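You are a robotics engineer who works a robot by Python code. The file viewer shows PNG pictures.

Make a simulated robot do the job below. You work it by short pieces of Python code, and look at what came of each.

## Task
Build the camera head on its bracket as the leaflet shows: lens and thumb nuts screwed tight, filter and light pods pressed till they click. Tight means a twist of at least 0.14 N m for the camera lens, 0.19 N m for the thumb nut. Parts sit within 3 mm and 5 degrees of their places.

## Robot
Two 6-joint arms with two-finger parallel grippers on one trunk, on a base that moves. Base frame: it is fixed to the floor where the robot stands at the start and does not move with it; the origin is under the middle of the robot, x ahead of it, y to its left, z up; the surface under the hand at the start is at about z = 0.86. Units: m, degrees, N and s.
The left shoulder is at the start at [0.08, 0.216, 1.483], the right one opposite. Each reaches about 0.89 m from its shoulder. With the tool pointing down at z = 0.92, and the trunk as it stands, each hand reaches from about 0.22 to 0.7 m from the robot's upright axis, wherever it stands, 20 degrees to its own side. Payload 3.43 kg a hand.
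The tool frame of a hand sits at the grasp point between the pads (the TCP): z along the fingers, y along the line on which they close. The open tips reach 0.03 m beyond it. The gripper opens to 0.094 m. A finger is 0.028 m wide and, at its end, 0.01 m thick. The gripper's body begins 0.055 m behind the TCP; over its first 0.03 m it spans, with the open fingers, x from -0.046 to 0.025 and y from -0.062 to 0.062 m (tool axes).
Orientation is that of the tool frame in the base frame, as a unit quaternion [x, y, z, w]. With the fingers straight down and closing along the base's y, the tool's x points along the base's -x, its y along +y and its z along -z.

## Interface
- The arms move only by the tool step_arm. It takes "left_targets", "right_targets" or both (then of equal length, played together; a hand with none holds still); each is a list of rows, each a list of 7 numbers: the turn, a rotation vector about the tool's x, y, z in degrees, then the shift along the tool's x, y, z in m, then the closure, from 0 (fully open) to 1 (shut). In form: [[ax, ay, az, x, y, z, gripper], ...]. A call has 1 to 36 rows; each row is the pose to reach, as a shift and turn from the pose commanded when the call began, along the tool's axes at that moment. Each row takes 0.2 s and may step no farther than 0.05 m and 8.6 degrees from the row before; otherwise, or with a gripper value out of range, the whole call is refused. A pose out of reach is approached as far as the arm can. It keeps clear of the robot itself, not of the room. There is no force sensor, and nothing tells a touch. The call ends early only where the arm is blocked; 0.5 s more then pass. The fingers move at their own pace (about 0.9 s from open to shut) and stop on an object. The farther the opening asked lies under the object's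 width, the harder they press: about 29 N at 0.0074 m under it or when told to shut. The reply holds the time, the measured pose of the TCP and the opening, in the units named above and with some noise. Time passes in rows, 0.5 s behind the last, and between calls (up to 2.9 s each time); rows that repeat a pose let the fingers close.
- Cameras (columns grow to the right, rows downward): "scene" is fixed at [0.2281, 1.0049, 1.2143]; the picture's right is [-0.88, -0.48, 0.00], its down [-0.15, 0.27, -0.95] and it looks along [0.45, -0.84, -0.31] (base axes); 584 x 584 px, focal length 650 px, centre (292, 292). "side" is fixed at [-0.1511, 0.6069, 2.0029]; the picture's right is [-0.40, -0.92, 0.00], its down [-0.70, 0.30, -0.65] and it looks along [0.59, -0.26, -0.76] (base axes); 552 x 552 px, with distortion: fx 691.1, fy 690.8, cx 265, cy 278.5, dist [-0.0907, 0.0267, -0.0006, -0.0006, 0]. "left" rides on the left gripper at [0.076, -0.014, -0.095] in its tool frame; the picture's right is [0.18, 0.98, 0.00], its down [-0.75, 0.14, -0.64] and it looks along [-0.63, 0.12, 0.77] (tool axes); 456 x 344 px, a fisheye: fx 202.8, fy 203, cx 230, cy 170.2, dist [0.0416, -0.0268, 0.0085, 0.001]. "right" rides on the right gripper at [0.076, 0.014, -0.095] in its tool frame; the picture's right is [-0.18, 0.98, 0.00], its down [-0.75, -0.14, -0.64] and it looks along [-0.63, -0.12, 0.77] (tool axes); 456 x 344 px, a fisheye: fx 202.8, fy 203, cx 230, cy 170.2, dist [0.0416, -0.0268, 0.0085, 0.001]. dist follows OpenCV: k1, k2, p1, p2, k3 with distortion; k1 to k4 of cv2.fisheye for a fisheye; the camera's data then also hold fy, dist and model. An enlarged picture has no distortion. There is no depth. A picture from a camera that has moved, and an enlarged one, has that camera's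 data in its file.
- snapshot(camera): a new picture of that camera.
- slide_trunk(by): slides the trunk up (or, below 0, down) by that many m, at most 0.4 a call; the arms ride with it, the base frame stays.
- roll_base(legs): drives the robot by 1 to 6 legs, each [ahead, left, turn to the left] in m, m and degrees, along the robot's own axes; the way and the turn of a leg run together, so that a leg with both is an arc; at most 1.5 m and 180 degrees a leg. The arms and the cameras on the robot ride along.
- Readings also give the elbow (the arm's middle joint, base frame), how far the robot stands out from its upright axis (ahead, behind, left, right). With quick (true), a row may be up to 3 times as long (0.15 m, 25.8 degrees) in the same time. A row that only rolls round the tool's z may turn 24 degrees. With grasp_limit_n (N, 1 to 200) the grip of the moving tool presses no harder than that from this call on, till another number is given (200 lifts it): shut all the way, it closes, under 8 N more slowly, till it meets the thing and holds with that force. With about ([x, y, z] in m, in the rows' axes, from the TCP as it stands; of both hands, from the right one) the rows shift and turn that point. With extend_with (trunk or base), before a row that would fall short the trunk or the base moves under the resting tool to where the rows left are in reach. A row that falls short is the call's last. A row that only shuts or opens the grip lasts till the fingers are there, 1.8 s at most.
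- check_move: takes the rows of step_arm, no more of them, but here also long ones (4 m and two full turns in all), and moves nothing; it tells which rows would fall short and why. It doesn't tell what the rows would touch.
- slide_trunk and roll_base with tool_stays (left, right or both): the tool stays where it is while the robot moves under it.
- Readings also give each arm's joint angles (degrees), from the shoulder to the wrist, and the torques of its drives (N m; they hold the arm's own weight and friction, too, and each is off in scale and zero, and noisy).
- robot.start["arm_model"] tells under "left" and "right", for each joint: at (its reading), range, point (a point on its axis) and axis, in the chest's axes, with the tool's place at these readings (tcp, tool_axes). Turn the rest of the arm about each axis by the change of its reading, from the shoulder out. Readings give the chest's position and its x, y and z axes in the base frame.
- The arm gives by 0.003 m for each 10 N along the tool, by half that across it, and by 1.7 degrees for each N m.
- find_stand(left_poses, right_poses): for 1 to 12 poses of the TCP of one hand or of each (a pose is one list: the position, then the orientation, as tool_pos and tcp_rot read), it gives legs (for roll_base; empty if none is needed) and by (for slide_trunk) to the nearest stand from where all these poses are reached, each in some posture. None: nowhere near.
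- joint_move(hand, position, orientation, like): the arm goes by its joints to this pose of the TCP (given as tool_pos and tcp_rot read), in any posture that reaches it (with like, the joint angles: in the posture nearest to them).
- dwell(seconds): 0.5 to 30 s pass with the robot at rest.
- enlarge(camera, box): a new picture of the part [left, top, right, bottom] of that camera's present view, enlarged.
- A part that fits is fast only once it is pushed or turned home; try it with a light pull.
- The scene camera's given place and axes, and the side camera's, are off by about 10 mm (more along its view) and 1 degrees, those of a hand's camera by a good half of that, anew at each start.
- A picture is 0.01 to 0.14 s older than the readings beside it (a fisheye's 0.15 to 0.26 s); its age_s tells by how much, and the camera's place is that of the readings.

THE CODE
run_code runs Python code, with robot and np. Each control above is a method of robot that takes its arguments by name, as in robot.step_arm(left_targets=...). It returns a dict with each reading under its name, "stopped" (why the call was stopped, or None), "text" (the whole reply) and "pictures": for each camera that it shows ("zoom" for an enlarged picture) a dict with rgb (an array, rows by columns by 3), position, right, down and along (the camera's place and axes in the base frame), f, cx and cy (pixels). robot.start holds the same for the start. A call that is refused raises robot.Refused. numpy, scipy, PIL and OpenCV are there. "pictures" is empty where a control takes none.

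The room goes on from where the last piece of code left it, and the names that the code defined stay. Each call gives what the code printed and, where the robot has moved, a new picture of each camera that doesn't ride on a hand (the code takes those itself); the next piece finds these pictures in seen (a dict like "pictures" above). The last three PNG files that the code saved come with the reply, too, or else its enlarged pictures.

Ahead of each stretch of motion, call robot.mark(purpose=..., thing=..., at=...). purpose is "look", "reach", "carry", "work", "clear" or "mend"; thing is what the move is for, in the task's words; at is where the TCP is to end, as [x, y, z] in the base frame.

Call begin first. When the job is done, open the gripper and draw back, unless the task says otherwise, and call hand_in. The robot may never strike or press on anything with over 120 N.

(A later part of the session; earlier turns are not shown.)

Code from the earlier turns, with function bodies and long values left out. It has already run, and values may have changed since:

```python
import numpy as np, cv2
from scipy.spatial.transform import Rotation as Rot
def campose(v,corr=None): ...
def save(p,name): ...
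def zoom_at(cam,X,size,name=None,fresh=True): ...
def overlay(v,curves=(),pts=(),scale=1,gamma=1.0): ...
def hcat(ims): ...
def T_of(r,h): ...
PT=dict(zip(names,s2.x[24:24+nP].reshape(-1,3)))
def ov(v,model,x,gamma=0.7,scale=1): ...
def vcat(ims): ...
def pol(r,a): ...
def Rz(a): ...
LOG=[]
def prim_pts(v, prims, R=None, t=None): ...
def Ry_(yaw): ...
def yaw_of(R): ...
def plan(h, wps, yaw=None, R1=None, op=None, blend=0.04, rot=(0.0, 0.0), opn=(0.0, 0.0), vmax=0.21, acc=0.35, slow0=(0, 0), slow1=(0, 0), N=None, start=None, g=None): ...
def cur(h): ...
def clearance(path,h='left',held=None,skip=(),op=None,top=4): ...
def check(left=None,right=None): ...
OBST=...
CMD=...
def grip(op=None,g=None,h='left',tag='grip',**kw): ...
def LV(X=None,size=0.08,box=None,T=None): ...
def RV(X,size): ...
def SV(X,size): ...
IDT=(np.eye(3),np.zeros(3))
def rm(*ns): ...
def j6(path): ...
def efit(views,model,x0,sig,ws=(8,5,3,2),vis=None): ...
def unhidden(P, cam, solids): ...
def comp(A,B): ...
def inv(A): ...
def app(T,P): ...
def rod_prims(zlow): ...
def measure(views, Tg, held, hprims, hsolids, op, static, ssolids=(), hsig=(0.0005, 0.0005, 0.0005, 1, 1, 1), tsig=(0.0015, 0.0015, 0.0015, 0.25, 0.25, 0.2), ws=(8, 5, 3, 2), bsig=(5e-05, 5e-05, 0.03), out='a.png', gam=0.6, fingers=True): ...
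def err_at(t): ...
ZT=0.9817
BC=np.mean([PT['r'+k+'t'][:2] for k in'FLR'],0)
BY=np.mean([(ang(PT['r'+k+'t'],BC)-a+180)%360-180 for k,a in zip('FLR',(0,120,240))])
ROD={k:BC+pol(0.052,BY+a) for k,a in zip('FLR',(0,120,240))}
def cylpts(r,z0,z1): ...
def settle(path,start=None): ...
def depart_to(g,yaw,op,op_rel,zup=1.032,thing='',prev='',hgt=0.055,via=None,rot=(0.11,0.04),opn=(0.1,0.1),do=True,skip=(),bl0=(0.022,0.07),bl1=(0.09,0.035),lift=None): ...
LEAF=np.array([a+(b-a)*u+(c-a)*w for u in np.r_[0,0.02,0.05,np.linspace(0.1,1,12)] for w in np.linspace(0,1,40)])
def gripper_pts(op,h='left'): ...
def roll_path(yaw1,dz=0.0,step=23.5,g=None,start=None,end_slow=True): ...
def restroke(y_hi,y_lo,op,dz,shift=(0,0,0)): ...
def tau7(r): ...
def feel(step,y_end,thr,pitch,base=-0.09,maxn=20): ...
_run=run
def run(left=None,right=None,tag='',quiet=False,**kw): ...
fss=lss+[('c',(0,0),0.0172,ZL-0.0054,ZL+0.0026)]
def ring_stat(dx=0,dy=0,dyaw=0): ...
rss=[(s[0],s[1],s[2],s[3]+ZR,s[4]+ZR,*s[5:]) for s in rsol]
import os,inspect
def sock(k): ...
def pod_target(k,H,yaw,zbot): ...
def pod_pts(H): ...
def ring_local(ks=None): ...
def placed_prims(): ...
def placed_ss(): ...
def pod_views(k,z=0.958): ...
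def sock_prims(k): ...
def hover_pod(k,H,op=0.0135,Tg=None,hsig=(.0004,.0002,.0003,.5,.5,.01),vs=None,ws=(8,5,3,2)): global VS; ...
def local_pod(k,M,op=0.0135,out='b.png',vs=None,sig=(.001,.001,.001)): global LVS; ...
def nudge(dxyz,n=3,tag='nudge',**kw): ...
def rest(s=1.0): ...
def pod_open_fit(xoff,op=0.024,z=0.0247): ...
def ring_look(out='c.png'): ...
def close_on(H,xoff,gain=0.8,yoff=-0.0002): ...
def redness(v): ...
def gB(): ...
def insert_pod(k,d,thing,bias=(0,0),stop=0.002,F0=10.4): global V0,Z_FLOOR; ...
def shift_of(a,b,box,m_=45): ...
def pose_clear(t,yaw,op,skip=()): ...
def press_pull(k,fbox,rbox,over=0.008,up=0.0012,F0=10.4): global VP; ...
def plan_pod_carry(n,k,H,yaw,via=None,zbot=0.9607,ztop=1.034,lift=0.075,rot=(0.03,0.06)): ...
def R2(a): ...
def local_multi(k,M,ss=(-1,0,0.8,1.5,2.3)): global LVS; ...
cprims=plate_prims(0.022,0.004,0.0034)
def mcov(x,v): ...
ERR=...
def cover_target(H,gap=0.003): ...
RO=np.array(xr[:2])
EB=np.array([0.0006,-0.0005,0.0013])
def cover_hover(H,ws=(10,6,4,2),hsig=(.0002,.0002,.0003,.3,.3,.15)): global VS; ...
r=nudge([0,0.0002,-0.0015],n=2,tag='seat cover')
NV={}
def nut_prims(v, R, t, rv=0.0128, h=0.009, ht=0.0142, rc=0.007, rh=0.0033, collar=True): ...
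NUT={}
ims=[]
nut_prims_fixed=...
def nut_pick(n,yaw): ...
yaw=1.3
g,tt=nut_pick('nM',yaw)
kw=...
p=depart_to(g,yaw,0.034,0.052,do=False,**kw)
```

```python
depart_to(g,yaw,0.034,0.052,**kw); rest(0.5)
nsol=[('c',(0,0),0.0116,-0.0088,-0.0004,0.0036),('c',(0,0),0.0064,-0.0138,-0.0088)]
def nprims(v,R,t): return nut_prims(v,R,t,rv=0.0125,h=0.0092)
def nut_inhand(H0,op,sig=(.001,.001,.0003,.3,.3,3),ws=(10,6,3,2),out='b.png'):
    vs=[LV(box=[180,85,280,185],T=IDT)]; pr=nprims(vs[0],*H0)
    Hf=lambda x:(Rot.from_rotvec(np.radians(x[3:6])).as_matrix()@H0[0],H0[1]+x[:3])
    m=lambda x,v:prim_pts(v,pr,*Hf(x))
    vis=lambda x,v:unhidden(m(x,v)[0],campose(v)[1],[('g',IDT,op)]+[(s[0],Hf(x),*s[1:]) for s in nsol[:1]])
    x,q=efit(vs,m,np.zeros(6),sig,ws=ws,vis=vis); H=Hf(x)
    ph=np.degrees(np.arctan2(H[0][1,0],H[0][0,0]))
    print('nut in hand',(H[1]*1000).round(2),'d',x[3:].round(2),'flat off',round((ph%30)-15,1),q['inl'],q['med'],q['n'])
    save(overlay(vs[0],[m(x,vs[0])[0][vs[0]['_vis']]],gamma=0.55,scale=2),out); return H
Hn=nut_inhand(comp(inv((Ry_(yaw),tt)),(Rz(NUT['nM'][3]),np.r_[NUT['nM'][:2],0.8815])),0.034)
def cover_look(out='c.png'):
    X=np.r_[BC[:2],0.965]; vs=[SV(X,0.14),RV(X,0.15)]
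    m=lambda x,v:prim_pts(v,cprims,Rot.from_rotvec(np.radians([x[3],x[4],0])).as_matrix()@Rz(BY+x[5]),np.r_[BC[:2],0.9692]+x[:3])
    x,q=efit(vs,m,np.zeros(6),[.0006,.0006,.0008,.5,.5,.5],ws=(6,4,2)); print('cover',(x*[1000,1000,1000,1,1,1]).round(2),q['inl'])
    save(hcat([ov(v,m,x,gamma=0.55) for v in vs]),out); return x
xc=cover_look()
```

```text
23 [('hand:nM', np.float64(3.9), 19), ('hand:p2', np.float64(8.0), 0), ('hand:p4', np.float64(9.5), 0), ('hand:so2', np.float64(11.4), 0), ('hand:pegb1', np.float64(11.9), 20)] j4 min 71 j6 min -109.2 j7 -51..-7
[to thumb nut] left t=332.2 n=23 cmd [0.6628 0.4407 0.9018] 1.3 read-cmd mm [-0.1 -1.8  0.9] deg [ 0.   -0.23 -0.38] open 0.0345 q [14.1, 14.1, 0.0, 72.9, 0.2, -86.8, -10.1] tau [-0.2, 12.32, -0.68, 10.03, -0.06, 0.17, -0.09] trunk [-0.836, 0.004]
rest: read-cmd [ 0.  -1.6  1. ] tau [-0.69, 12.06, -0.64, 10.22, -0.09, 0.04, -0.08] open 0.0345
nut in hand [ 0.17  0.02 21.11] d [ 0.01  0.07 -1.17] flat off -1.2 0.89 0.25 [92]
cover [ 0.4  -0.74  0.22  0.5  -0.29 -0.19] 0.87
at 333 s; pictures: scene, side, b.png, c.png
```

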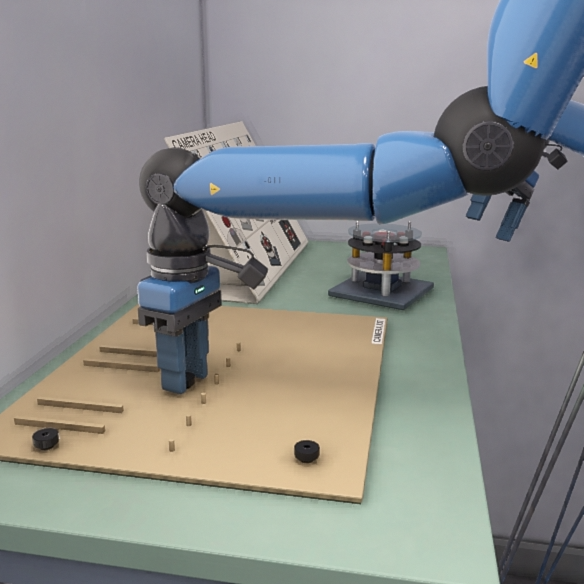

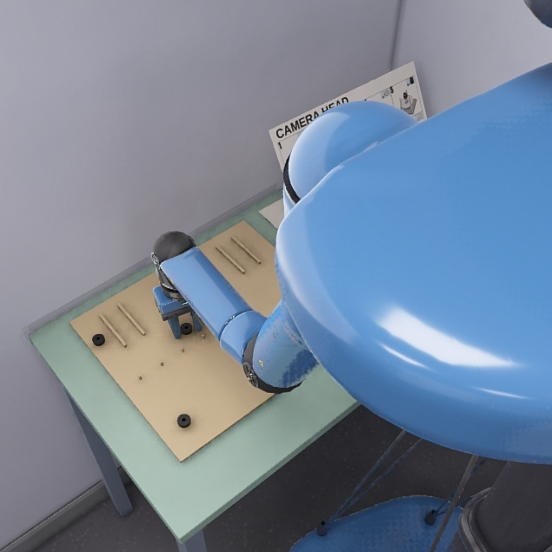

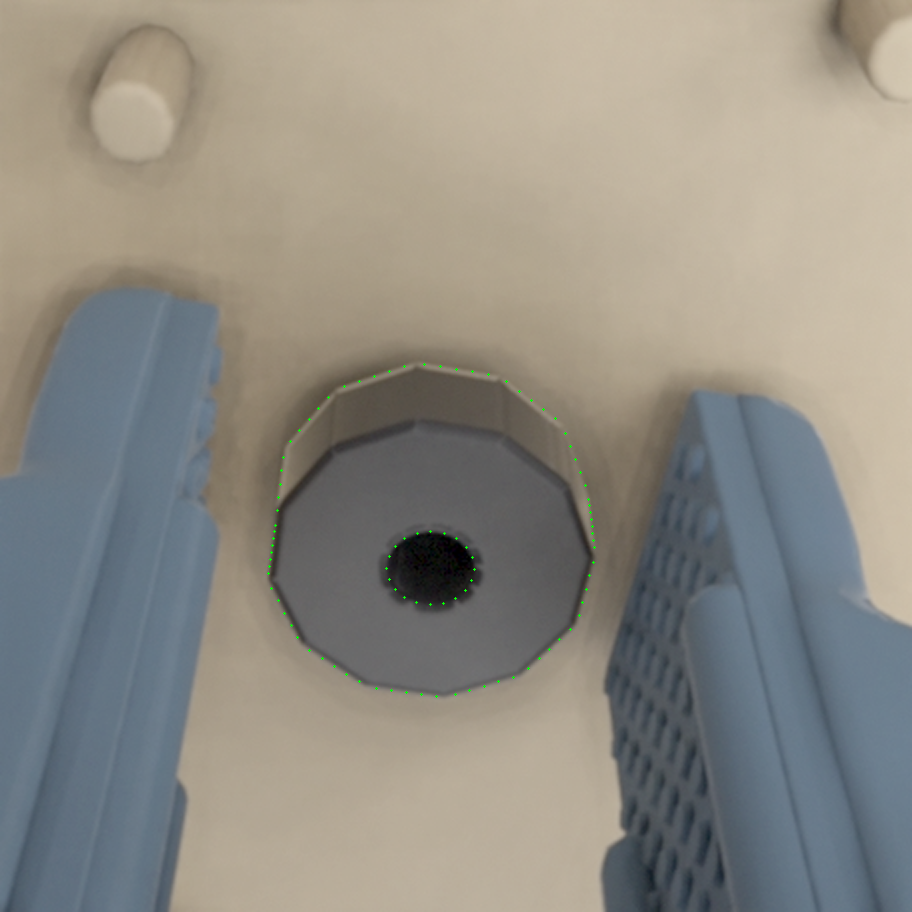

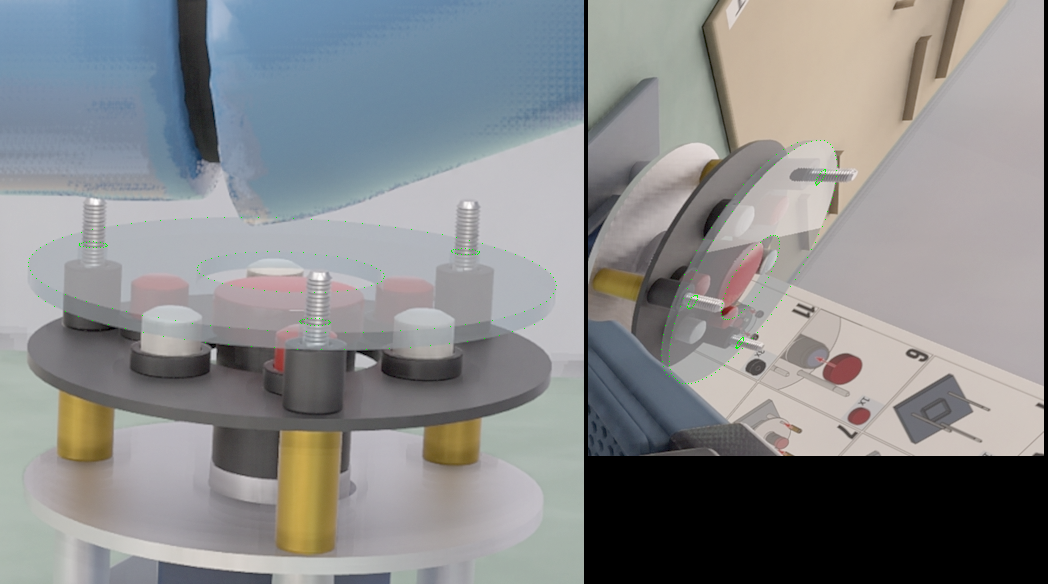

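```python
grip(g=1.0)
Hn=nut_inhand(Hn,0.023,sig=(.0005,.0005,.0003,.3,.3,2))
NH=0.0142
def nut_pts(H): return app(H,np.vstack([cylpts(0.0125,-0.009,0),cylpts(0.007,-NH,-0.009)]))
def plan_nut_carry(n,k,H,yaw,via,ztop=1.037,lift=0.075,gap=0.003,rot=(0.035,0.02)):
    tt=np.r_[ROD[k][:2],ZT+gap]-Ry_(yaw)@(H[1]+H[0]@[0,0,-NH]); tc=tt-EB; t0=CMD['left']['t']; rm(n)
    path=settle(plan('left',[t0+[0,0,lift],via,[tc[0],tc[1],ztop],tc],yaw=yaw,rot=rot,blend=[(0.05,0.08),(0.08,0.08),(0.03,0.01)],slow0=(0.012,0.05),slow1=(0.015,0.04)))
    cl=clearance(path,held=nut_pts(H),op=0.024,top=6); print(len(path),tc.round(4),cl,check(path),j6(path)); return path,tt,cl
EB=np.array([0.0003,-0.001,0.0016])
path,tt,cl=plan_nut_carry('nM','F',Hn,122,[0.645,0.15,1.035])
print(min(np.linalg.norm((gripper_pts(0.024)@q[0].T+q[1])[:,None]-LEAF[None],axis=2).min() for q in path), LEAF.min(0),LEAF.max(0))
```

```text
[grip] left t=333.4 n=1 cmd [0.6628 0.4407 0.9018] 1.3 read-cmd mm [ 0.2 -1.6  0.8] deg [-0.11 -0.23  0.19] open 0.0227 q [14.1, 14.1, 0.0, 72.8, 0.2, -86.7, -9.6] tau [-0.73, 12.02, -0.36, 9.89, -0.01, 0.16, -0.12] trunk [-0.836, 0.004]
nut in hand [ 0.25 -0.15 20.96] d [-0.02  0.05  0.02] flat off -1.2 0.86 0.32 [73]
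25 [ 0.6357 -0.0301  1.0183] [('held:rodF', np.float64(3.3), 24), ('hand:rodF', np.float64(11.0), 24), ('hand:pegb1', np.float64(12.1), 0), ('held:coverset', np.float64(13.9), 24), ('held:slF', np.float64(17.9), 24), ('held:p0', np.float64(18.2), 24)] every row is in reach j4 min 59 j6 min -107.9 j7 -10..165
0.13795949915458128 [ 0.747 -0.29   0.862] [0.998 0.161 1.125]
at 333 s; pictures: scene, side, b.png
```

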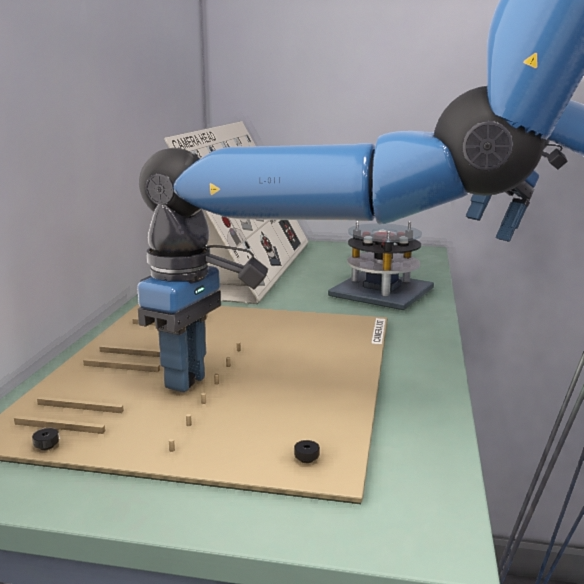

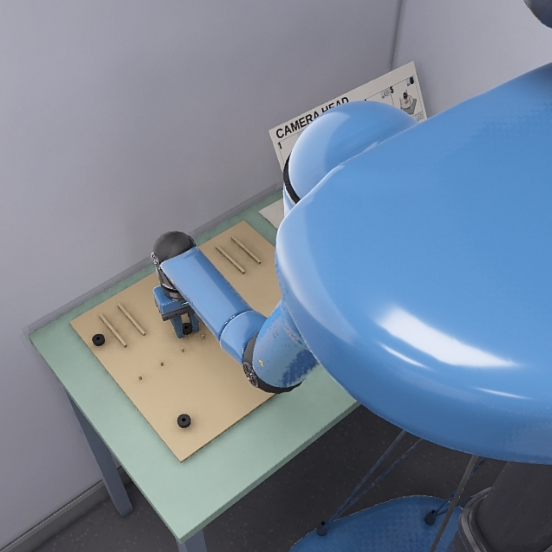

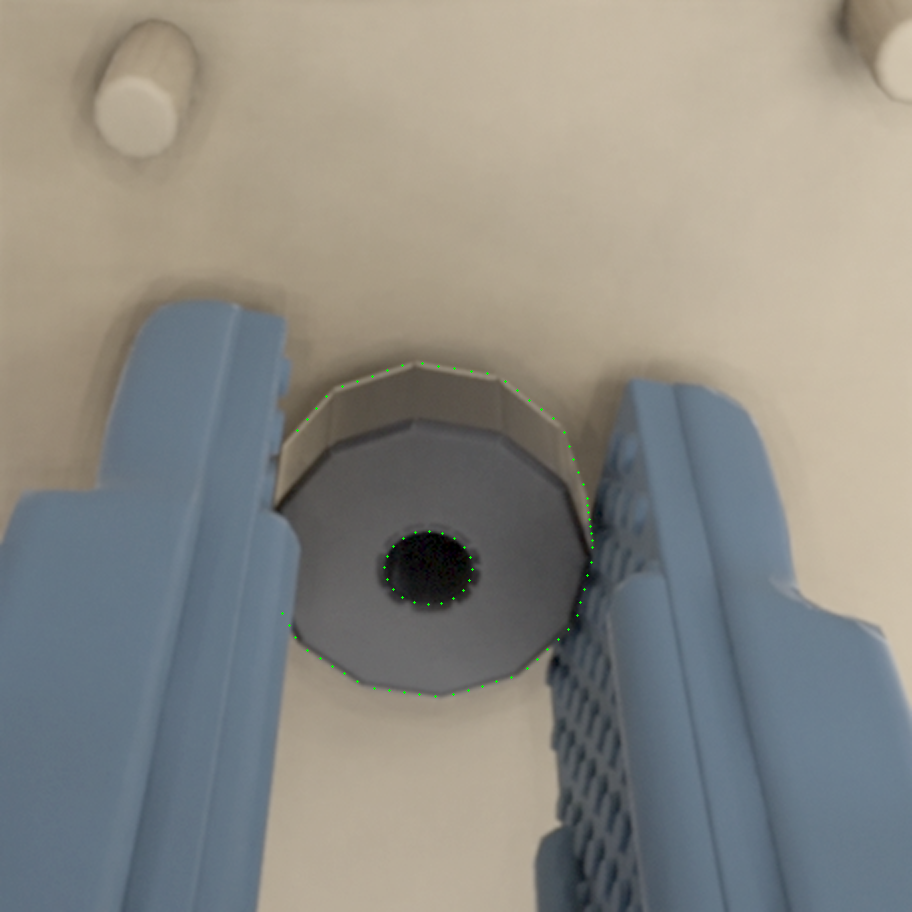

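```python
robot.mark(purpose='carry',thing='thumb nut',at=(tt-[0,0,0.008]).tolist())
run(path,tag='carry nM'); rest(0.7)
NUTS_ON={}
RA={'F':0,'L':120,'R':240}
def nut_hover(k,H,op=0.023,ws=(10,6,4,2),hsig=(.0002,.0002,.0003,.3,.3,1),Tg=None,zc=0.985):
    global VS
    X=np.r_[ROD[k][:2],zc]; VS=vs=[SV(X,0.06),RV(X,0.06),LV(box=[180,85,280,185]),LV(box=[130,10,330,210]),SV(np.r_[BC[:2],0.975],0.15),RV(np.r_[BC[:2],0.975],0.15)]
    st=rod_prims([0.9692 if kk not in NUTS_ON else ZT for kk in 'FLR'])+ring_stat(*(Rz(-BY)[:2,:2]@RO),0)
    ss=rss+fss+placed_ss()+[('c',pol(0.052,RA[kk]),0.012,0.974,0.983) for kk in NUTS_ON]
    hp=lambda v,R,t:nut_prims(v,R,t,rv=0.0125,h=0.0092)+[('s',(0,0),0.007,-0.0137,-0.0098,6)]
    W0=comp(Tg or gB(),H); cache={}
    def hp2(v,R,t):
        if id(v) not in cache: cache[id(v)]=hp(v,*W0)
        return cache[id(v)]
    M=measure(vs,Tg or gB(),H,hp2,nsol,op,st,ss,hsig=hsig,ws=ws)
    M['d']=app(M['W'],np.array([0,0,-NH]))-app(M['B'],np.r_[pol(0.052,RA[k]),ZT]); print('   nut foot - rod tip',(M['d']*1000).round(2))
    return M
M=nut_hover('F',Hn)
```

```text
[carry nM] left t=338.6 n=25 cmd [ 0.6357 -0.0301  1.0183] 122.0 read-cmd mm [-0.6 -2.6  1.7] deg [ 0.04 -0.16 -0.15] open 0.0227 q [-40.8, 35.1, 0.0, 60.8, -0.1, -95.9, 165.7] tau [-0.35, 17.4, -0.62, 10.71, -0.05, 0.2, -0.11] trunk [-0.836, 0.004]
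rest: read-cmd [-0.5 -2.5  1.8] tau [-0.71, 17.68, -0.6, 10.39, -0.09, 0.11, -0.09] open 0.0227
fit 0.76 0.53 [137, 87, 141, 303, 502, 404] | tool-cmd mm [-0.51 -1.15  1.87] deg [ 0.12 -0.06 -0.03] sd [0.11 0.15 0.16] | right [ 0.1   0.28 -0.3 ] | bracket [0.04 0.06] -0.0
   held in tool [ 0.03 -0.27 20.96] d [0.1  0.18 0.31] | world [635.48 -31.07 999.17] tilt [-0.08 -0.29] yaw 137.83
   nut foot - rod tip [-0.78  0.09  3.27]
at 339 s; pictures: scene, side, a.png
```

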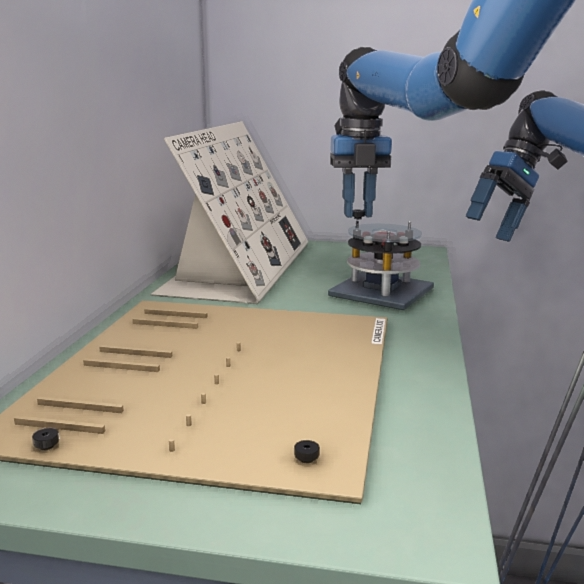

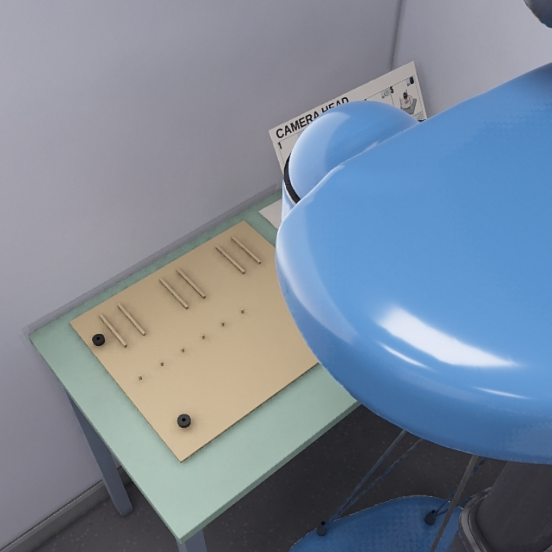

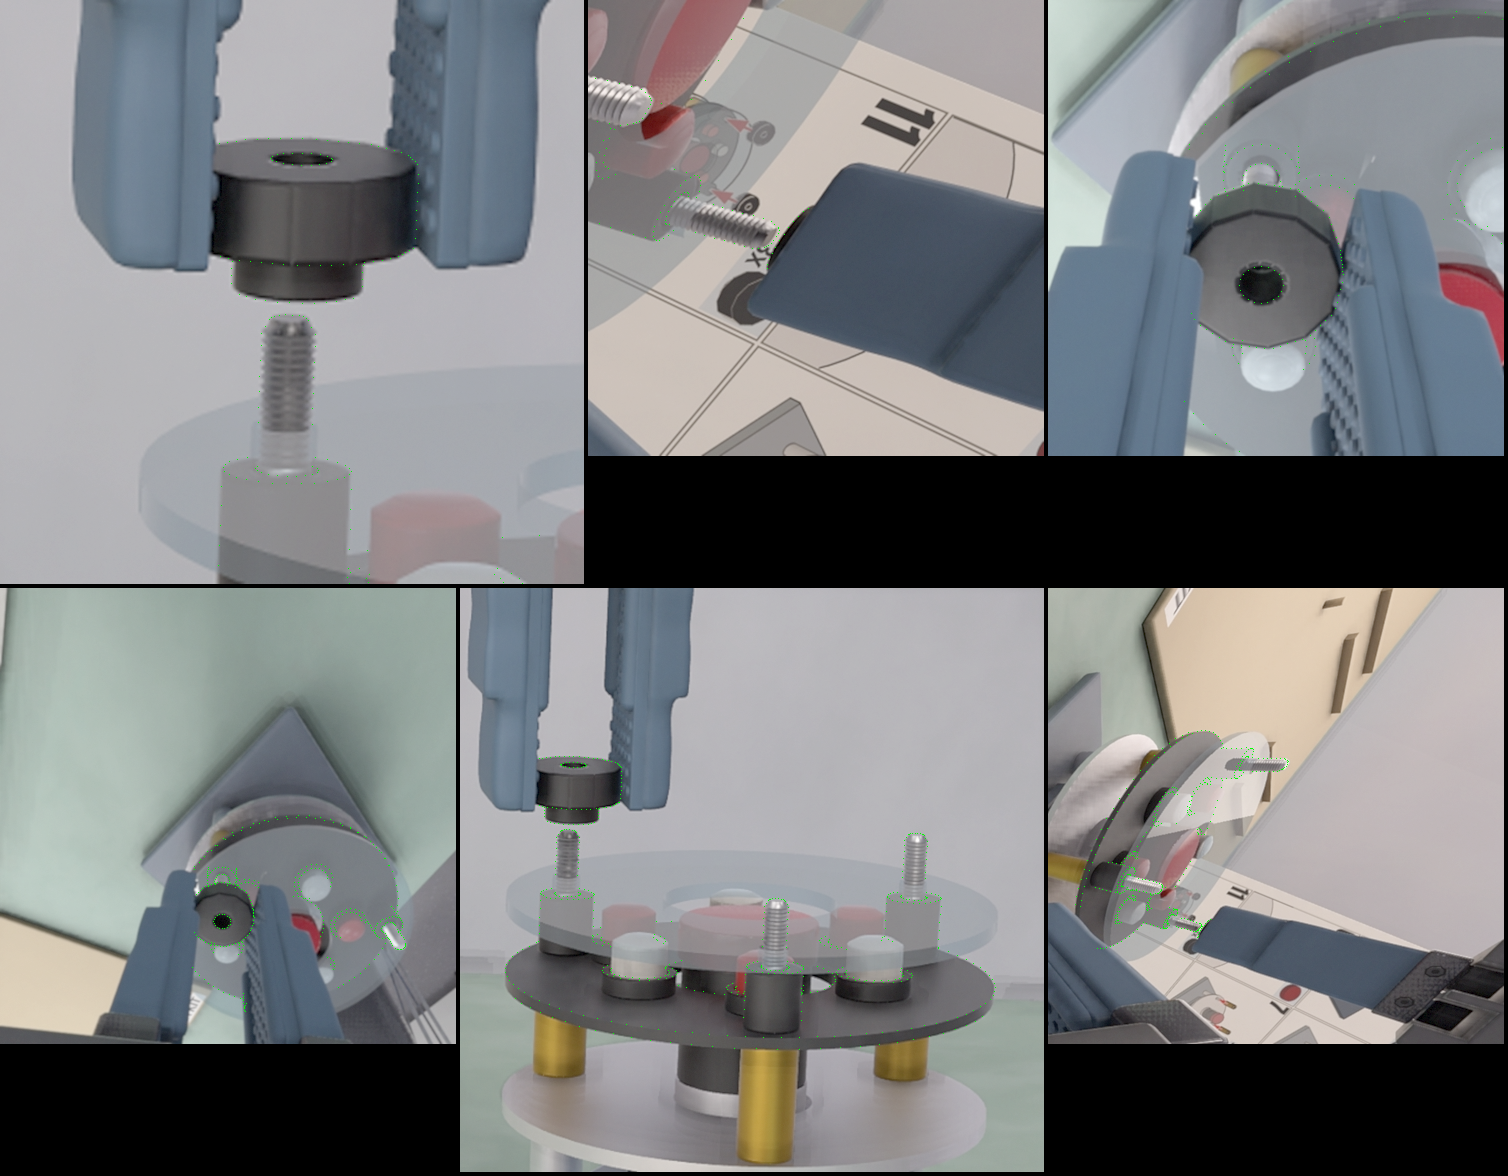

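```python
robot.mark(purpose='work',thing='thumb nut',at=[*ROD['F'][:2],0.9692+NH+0.021])
R,t,y,g_=cur('left'); Z_TIP=t[2]-M['d'][2]; dxy=np.array([0.00065,-0.0001,0])
path=[(R,t+dxy*a+[0,0,-dz],y,g_) for a,dz in[(0.6,0.0002),(1,0.001),(1,0.0025),(1,0.004),(1,0.0054),(1,0.0061),(1,0.0063)]]
r=run(path,tag='nut on'); print('F',round((10.45-r['left_joint torques'][3])/0.315,1))
XN=np.r_[ROD['F'][:2],0.98]
def nut_z(k,z0,out='b.png',ph=None):
    # nut's top centre from the scene and right cameras (round model)
    X=np.r_[ROD[k][:2],0.98]; v=SV(X,0.06)
    pr=[('c',(0,0,0),0.0033,'full',20),('c',(0,0,-0.0002),0.0123,(-30+180,30+180),20),('c',(0,0,-0.009),0.0123,(-35,35),20),('c',(0,0,-NH),0.007,(-70,70),24),('s',(0,0),0.007,-0.0137,-0.011,5)]
    Rv=campose(v)[0][:,0]; best=None
    for dz in(-0.002,-0.001,0,0.001,0.002):
        m=lambda x,v:prim_pts(v,pr,np.eye(3),np.r_[ROD[k][:2],x[0]]+Rv*x[1])
        x,q=efit([v],m,[z0+dz,0],[.001,.0005],ws=(6,4,2))
        sc=q['inl']*sum(q['n'])
        if best is None or sc>best[0]: best=(sc,x,q)
    _,x,q=best; print('nut top %.2f  foot over cover %.2f  lateral %.2f'%(x[0]*1000,(x[0]-NH-0.9692)*1000,x[1]*1000),q['inl'],q['n'])
    if out: save(hcat([ov(v,m,x,gamma=0.55),overlay(RV(X,0.06),gamma=0.55),overlay(LV(box=[180,85,280,185]),gamma=0.55)]),out)
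    return x[0]
zn=nut_z('F',ZT-0.002+NH)
```

```text
[nut on] left t=340.8 n=7 cmd [ 0.6364 -0.0302  1.012 ] 122.0 read-cmd mm [-0.8 -1.8  2. ] deg [ 0.04 -0.16 -0.15] open 0.0227 q [-40.6, 35.4, 0.0, 59.2, -0.1, -94.5, 165.6] tau [-0.92, 18.32, -0.32, 10.51, -0.14, 0.19, -0.09] trunk [-0.836, 0.004]
F -0.2
nut top 992.38  foot over cover 8.98  lateral -0.51 0.74 [62]
at 341 s; pictures: scene, side, b.png
```

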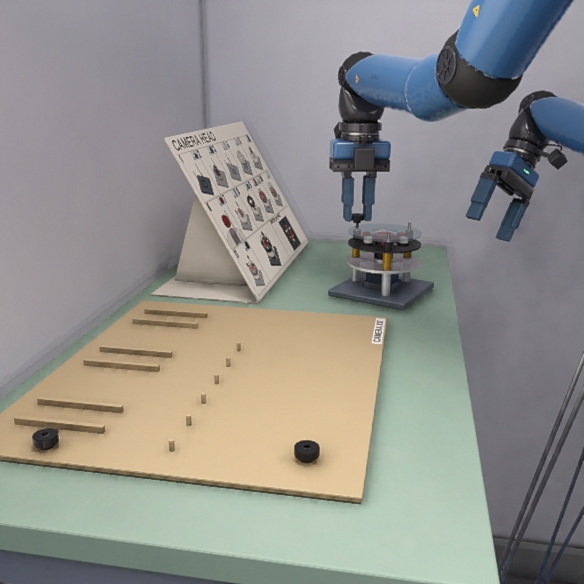

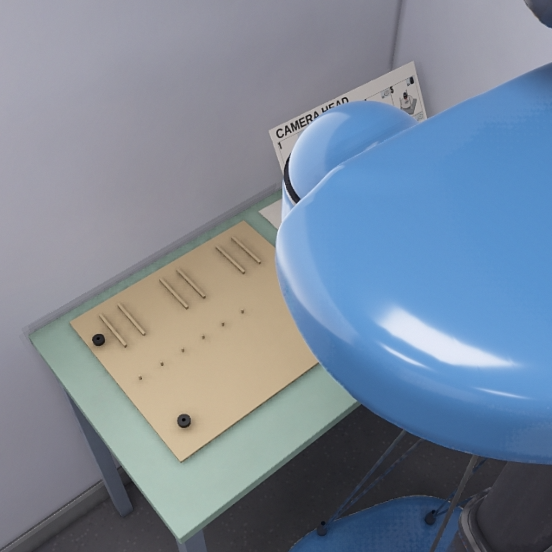

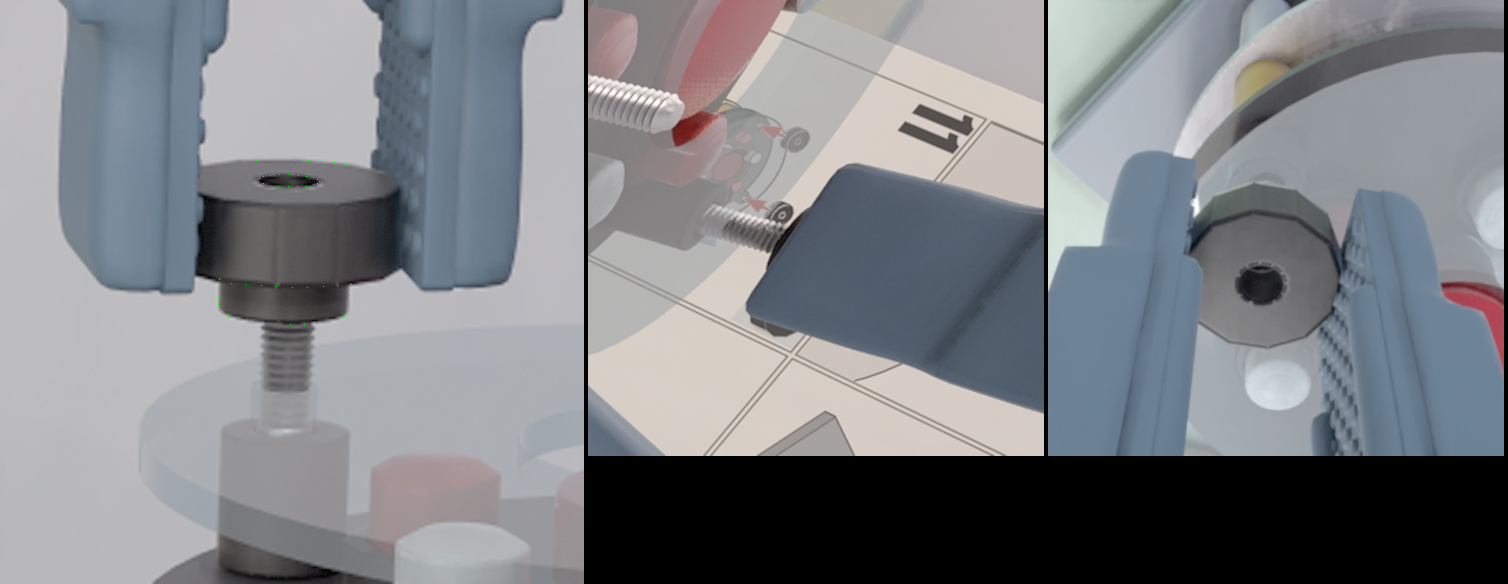

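```python
for i in range(3):
    r=nudge([-0.0003*(i==0),-0.0001*(i==0),-0.003],n=2,tag='nut down'); F=(10.45-r['left_joint torques'][3])/0.315; print('F',round(F,1))
    zn=nut_z('F',zn-0.002)
    if F>1.5: break
```

```text
[nut down] left t=341.4 n=2 cmd [ 0.6361 -0.0303  1.009 ] 122.0 read-cmd mm [ 0.3 -1.2  2.4] deg [ 0.2  -0.11 -0.15] open 0.0227 q [-40.6, 35.5, 0.0, 58.5, -0.1, -94.0, 165.6] tau [-0.6, 17.83, -0.23, 10.7, -0.08, 0.22, -0.09] trunk [-0.836, 0.004]
F -0.8
nut top 989.75  foot over cover 6.35  lateral -0.37 0.87 [47]
[nut down] left t=342.1 n=2 cmd [ 0.6361 -0.0303  1.006 ] 122.0 read-cmd mm [ 0.6 -1.1  1.8] deg [ 0.2  -0.11 -0.25] open 0.0225 q [-40.7, 35.6, 0.0, 57.9, -0.1, -93.4, 165.5] tau [-0.76, 17.19, -0.48, 9.43, -0.34, 0.5, 0.0] trunk [-0.836, 0.004]
F 3.2
nut top 987.06  foot over cover 3.66  lateral -0.01 0.75 [61]
at 342 s; pictures: scene, side, b.png
```

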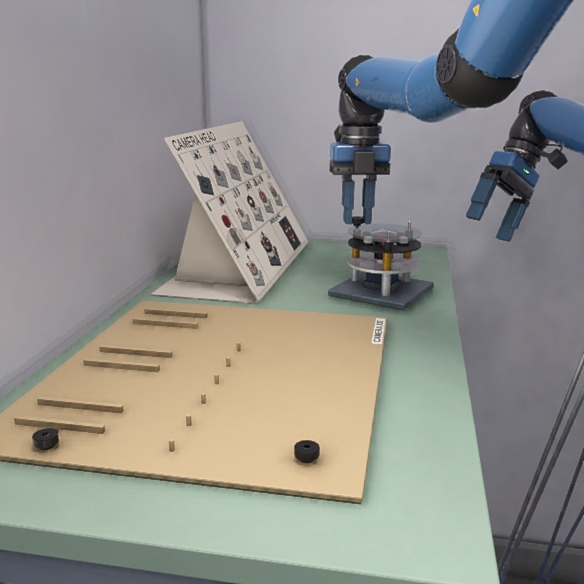

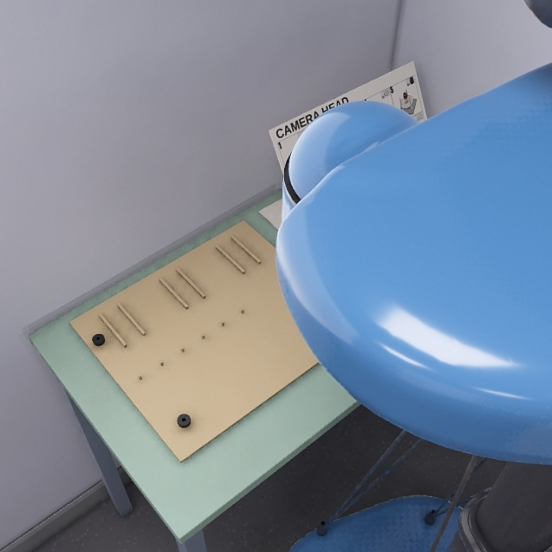

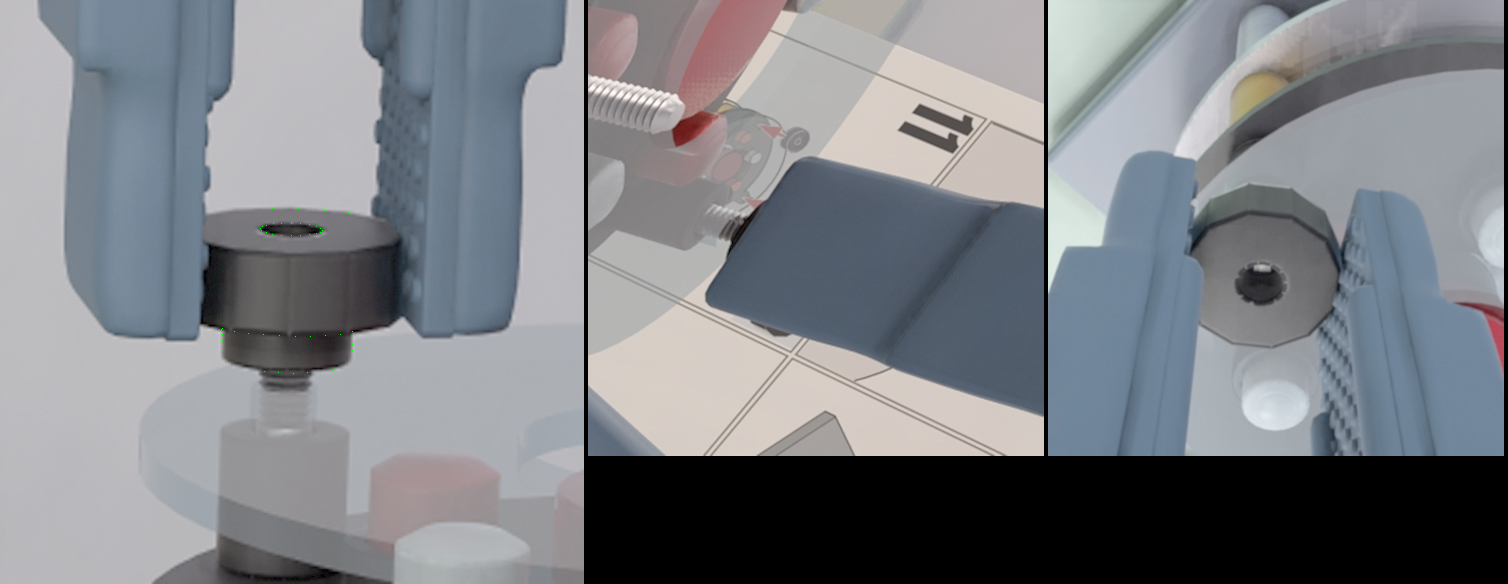

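```python
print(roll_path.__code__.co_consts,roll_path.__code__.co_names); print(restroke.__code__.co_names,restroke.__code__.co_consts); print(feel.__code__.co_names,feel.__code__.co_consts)
p=roll_path(-208,dz=-0.0007); print(len(p),[round(q[2],1) for q in p],p[-1][1])
r=run(p,tag='stroke 1'); print('F',round((10.45-r['left_joint torques'][3])/0.315,1))
zn=nut_z('F',zn-0.0009)
```

```text
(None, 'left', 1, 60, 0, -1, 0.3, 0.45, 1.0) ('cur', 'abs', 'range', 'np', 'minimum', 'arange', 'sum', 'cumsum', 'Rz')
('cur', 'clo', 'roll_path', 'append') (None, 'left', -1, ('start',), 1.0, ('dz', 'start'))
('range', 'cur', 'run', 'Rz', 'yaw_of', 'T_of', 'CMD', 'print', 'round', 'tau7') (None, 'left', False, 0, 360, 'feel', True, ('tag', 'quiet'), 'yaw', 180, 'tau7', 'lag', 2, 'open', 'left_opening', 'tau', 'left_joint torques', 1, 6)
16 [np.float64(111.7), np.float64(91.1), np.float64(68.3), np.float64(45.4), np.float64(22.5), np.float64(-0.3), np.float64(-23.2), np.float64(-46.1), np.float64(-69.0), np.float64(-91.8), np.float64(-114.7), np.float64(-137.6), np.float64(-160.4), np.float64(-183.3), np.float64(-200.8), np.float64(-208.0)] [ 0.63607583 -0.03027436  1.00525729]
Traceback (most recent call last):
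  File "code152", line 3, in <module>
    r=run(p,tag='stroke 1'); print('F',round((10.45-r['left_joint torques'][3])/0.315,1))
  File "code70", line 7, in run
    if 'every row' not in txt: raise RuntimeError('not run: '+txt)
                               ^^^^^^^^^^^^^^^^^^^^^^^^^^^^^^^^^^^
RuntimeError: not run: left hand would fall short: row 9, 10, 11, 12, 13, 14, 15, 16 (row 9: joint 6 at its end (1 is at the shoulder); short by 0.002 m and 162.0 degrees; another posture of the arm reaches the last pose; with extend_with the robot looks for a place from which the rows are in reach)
at 342 s; pictures: scene, side
```

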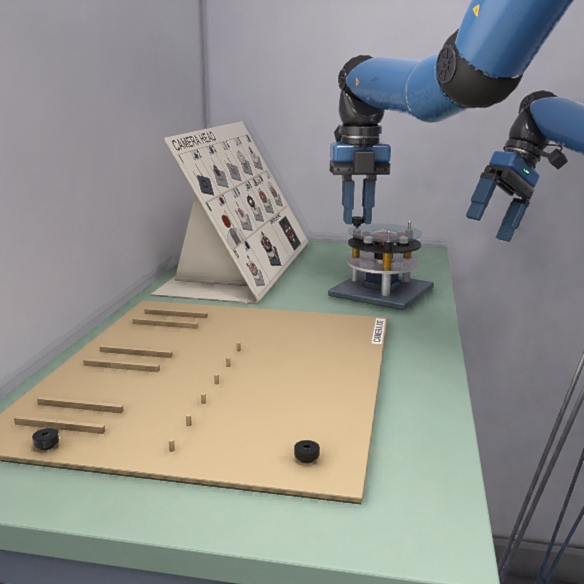

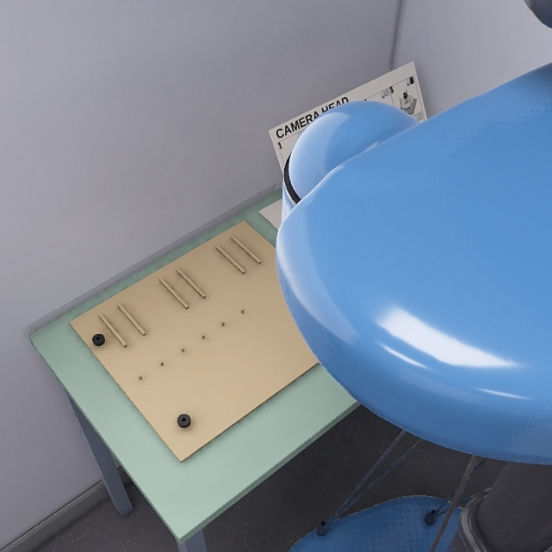

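```python
def rows(h,path):
    R0,t0,y0=CMD[h]['R'],CMD[h]['t'],CMD[h]['yaw']; out=[]
    for R,t,y,g in path:
        rv=np.degrees(Rot.from_matrix(R0.T@R).as_rotvec())
        if abs(y-y0)>150 and np.hypot(rv[0],rv[1])<1e-3: rv=np.array([0,0,-(y-y0)])
        out.append([*[float(a) for a in rv],*(R0.T@(t-t0)).tolist(),float(np.clip(g,0,1))])
    return out
print([round(a[2],1) for a in rows('left',p)]); print(check(p)); print(_run.__globals__ is globals(), _run.__globals__['rows'] is rows)
```

```text
[10.3, 30.9, 53.7, 76.6, 99.5, 122.3, 145.2, 168.1, 191.0, 213.8, 236.7, 259.6, 282.4, 305.3, 322.8, 330.0]
every row is in reach
True True
at 342 s; pictures: scene, side
```

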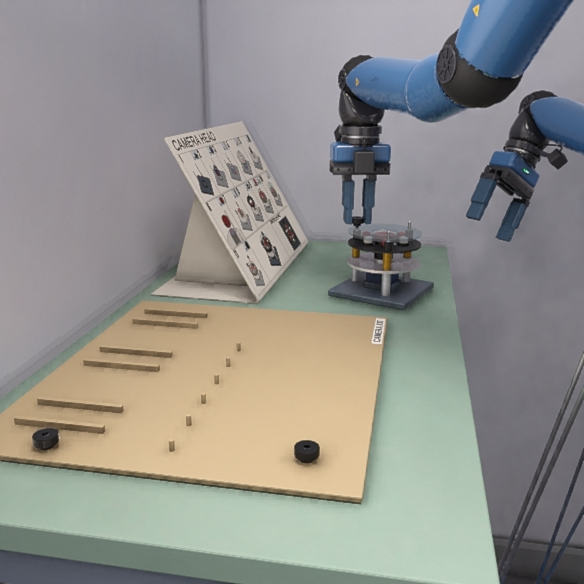

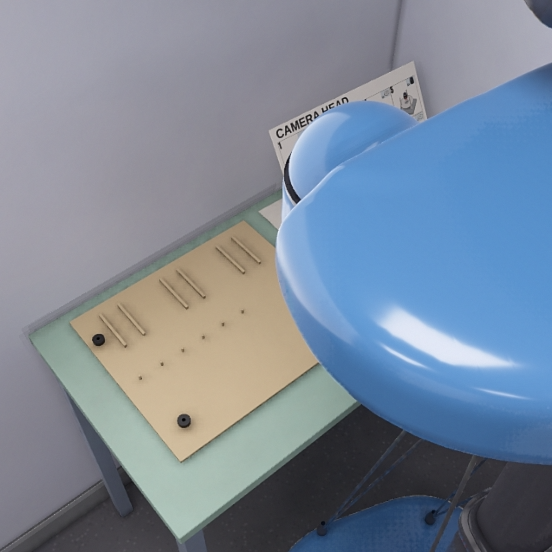

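```python
r=run(p,tag='stroke 1'); print('F',round((10.45-r['left_joint torques'][3])/0.315,1))
zn=nut_z('F',zn-0.0009)
```

```text
[stroke 1] left t=345.7 n=16 cmd [ 0.6361 -0.0303  1.0053] -208.0 read-cmd mm [-0.1 -1.5  2.5] deg [ 0.03  0.11 -0.02] open 0.0227 q [-40.6, 35.8, 0.0, 57.4, 0.0, -93.3, -164.5] tau [-1.17, 16.93, -0.51, 9.6, -0.13, 0.51, -0.18] trunk [-0.836, 0.004]
F 2.7
nut top 986.26  foot over cover 2.86  lateral -0.07 0.7 [37]
at 346 s; pictures: scene, side, b.png
```

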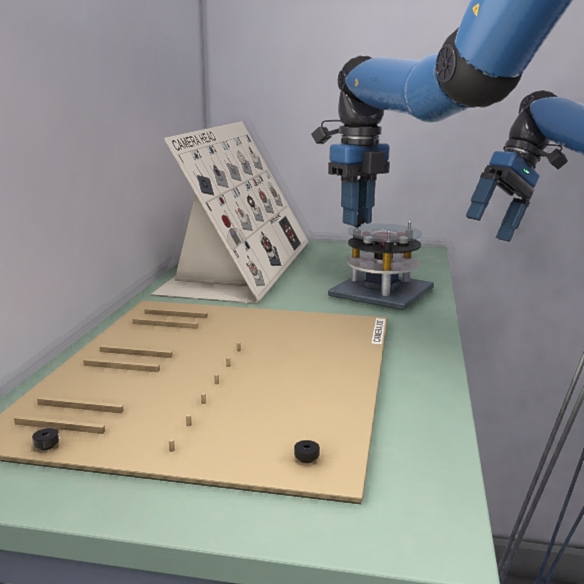

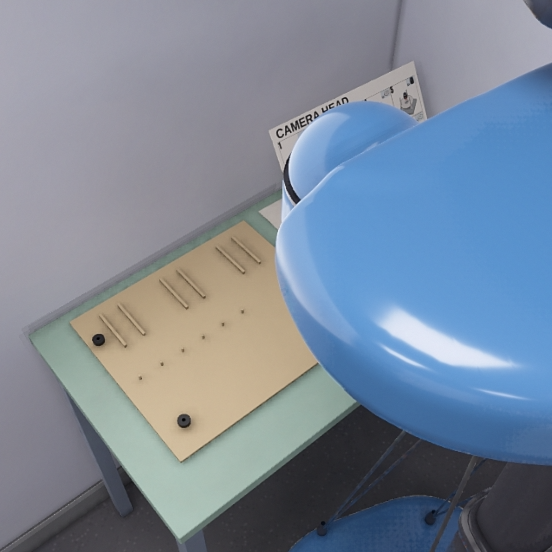

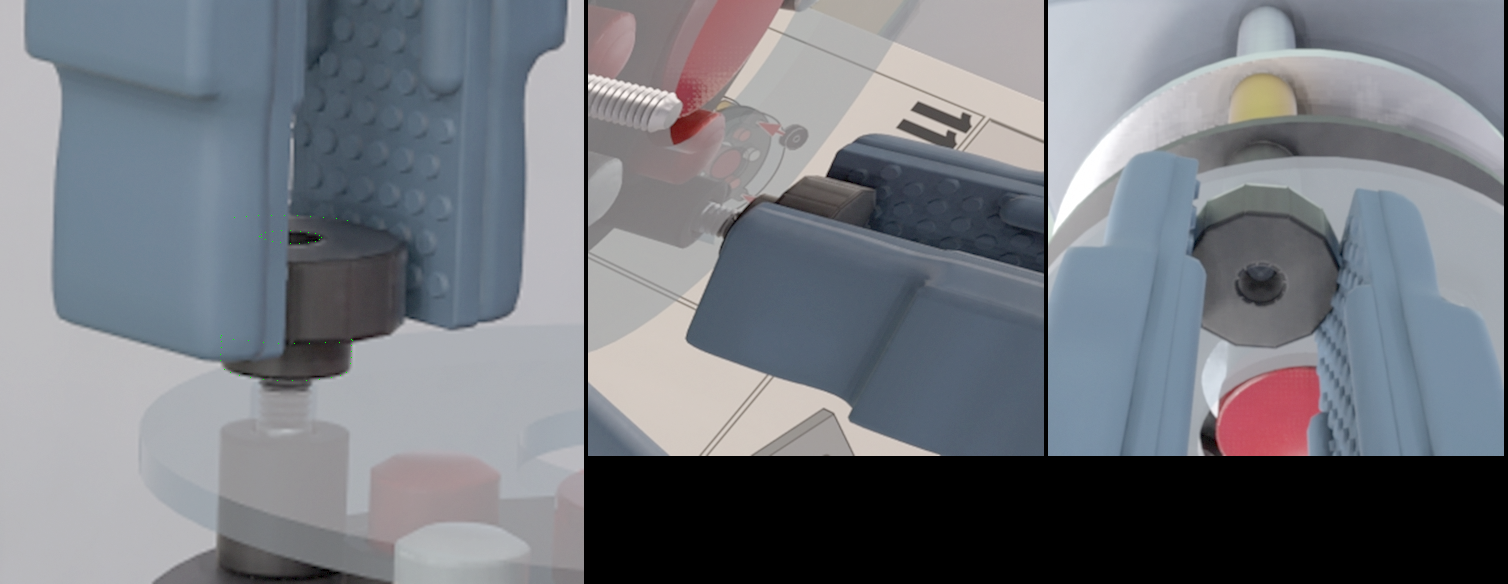

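```python
for i in range(2):
    p=restroke(122,-208,0.031,-0.0009)
    r=run(p,tag='stroke'); print('F',round((10.45-r['left_joint torques'][3])/0.315,1))
    zn=nut_z('F',zn-0.0009)
    if tau7(r)<-0.26: break
```

```text
[stroke] left t=354.1 n=34 cmd [ 0.6361 -0.0303  1.0044] -208.0 read-cmd mm [ 0.9 -1.5  3. ] deg [-0.03 -0.11 -0.35] open 0.0238 q [-40.7, 35.5, 0.0, 57.7, -0.1, -93.0, -164.6] tau [-1.88, 15.38, -0.55, 8.55, -0.04, -0.66, -0.1] trunk [-0.836, 0.004]
F 6.0
nut top 985.26  foot over cover 1.86  lateral -0.10 0.61 [41]
[stroke] left t=362.9 n=34 cmd [ 0.6361 -0.0303  1.0035] -208.0 read-cmd mm [-0.5 -1.2  0.5] deg [ 0.08 -0.14 -0.13] open 0.0236 q [-40.7, 35.6, 0.0, 57.3, -0.1, -92.8, -164.5] tau [0.04, 19.57, -0.39, 11.21, 0.1, 0.37, -0.08] trunk [-0.836, 0.004]
F -2.4
nut top 984.41  foot over cover 1.01  lateral -0.18 0.79 [38]
at 363 s; pictures: scene, side, b.png
```

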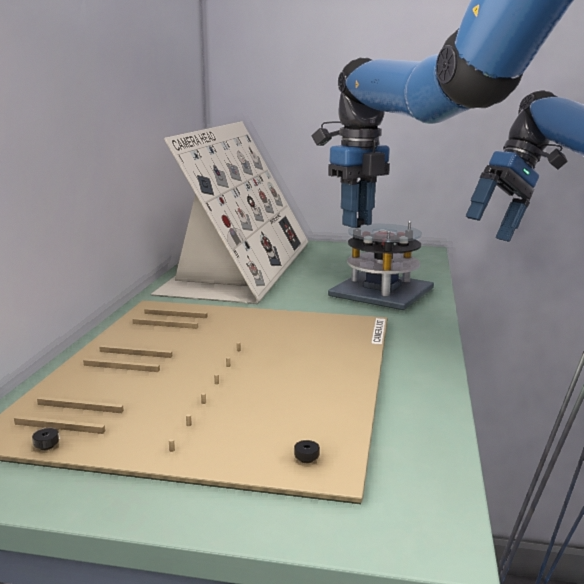

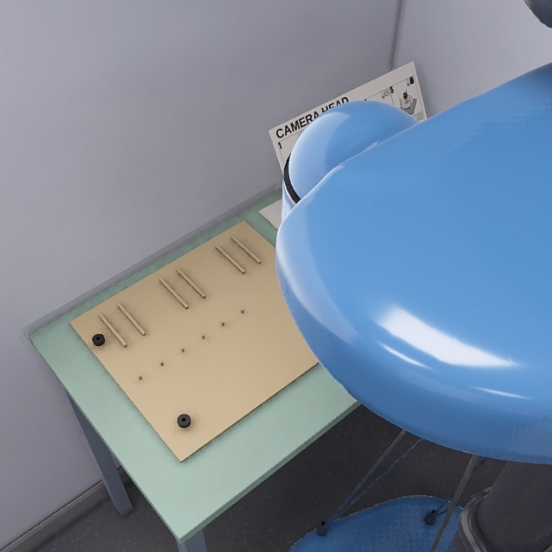

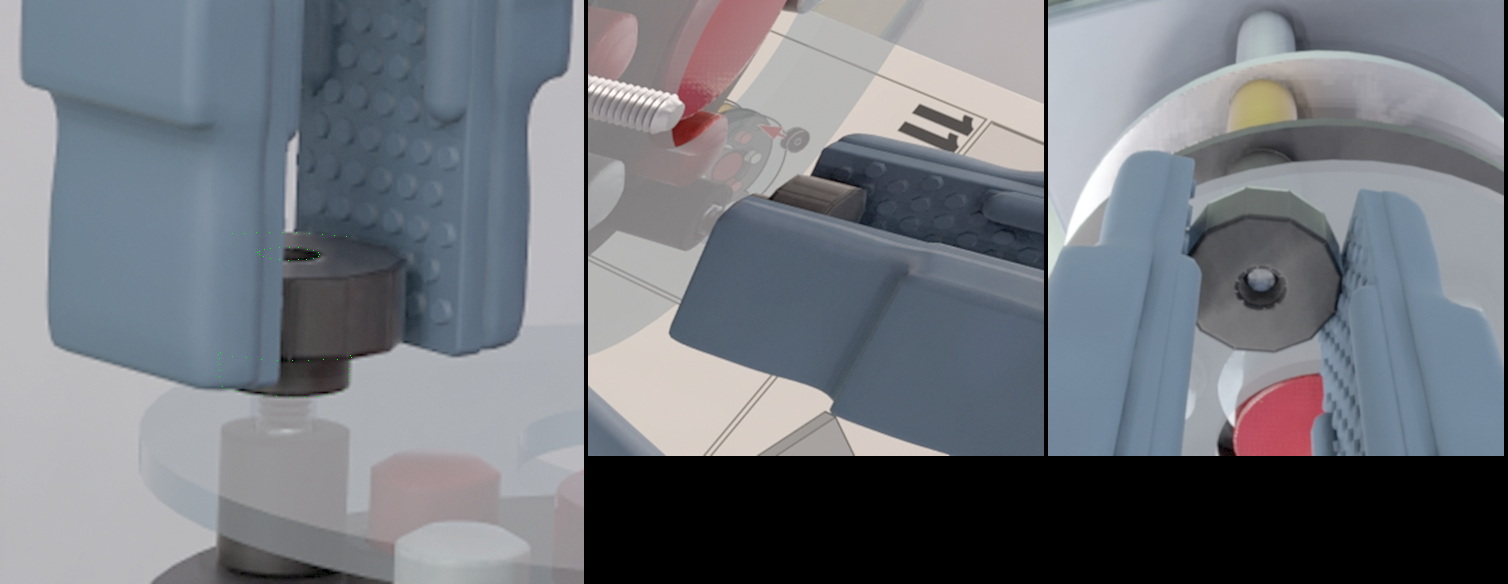

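```python
for e in LOG:
    tag,d=e[0],e[1]
    if 'left_cmd' in d and d.get('time_s',0)<135 and d.get('time_s',0)>75 and 'left_joint torques' in d:
        c=d['left_cmd']; R,t=T_of(d,'left')
        if abs(c[1][0]-0.584)<0.01: print(tag,d['time_s'],round(c[2],1),round(c[1][2],4),'lag',round((yaw_of(R)-c[2]+180)%360-180,2),'tau7',d['left_joint torques'][6],'open',d['left_opening'])
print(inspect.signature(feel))
```

```text
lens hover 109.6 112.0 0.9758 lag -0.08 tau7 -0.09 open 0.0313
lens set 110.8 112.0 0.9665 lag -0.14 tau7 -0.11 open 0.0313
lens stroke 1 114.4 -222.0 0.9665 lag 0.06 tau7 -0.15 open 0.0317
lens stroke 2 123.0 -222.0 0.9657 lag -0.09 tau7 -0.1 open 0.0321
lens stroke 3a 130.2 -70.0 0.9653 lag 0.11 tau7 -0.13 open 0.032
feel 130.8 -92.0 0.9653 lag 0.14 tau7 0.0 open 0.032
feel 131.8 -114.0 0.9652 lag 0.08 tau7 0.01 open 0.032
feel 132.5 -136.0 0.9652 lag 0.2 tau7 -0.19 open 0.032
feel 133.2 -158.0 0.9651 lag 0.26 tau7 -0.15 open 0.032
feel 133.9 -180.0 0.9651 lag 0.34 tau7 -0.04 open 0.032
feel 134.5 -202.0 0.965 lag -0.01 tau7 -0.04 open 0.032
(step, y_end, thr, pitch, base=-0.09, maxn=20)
at 363 s; pictures: none, as the robot has not moved
```

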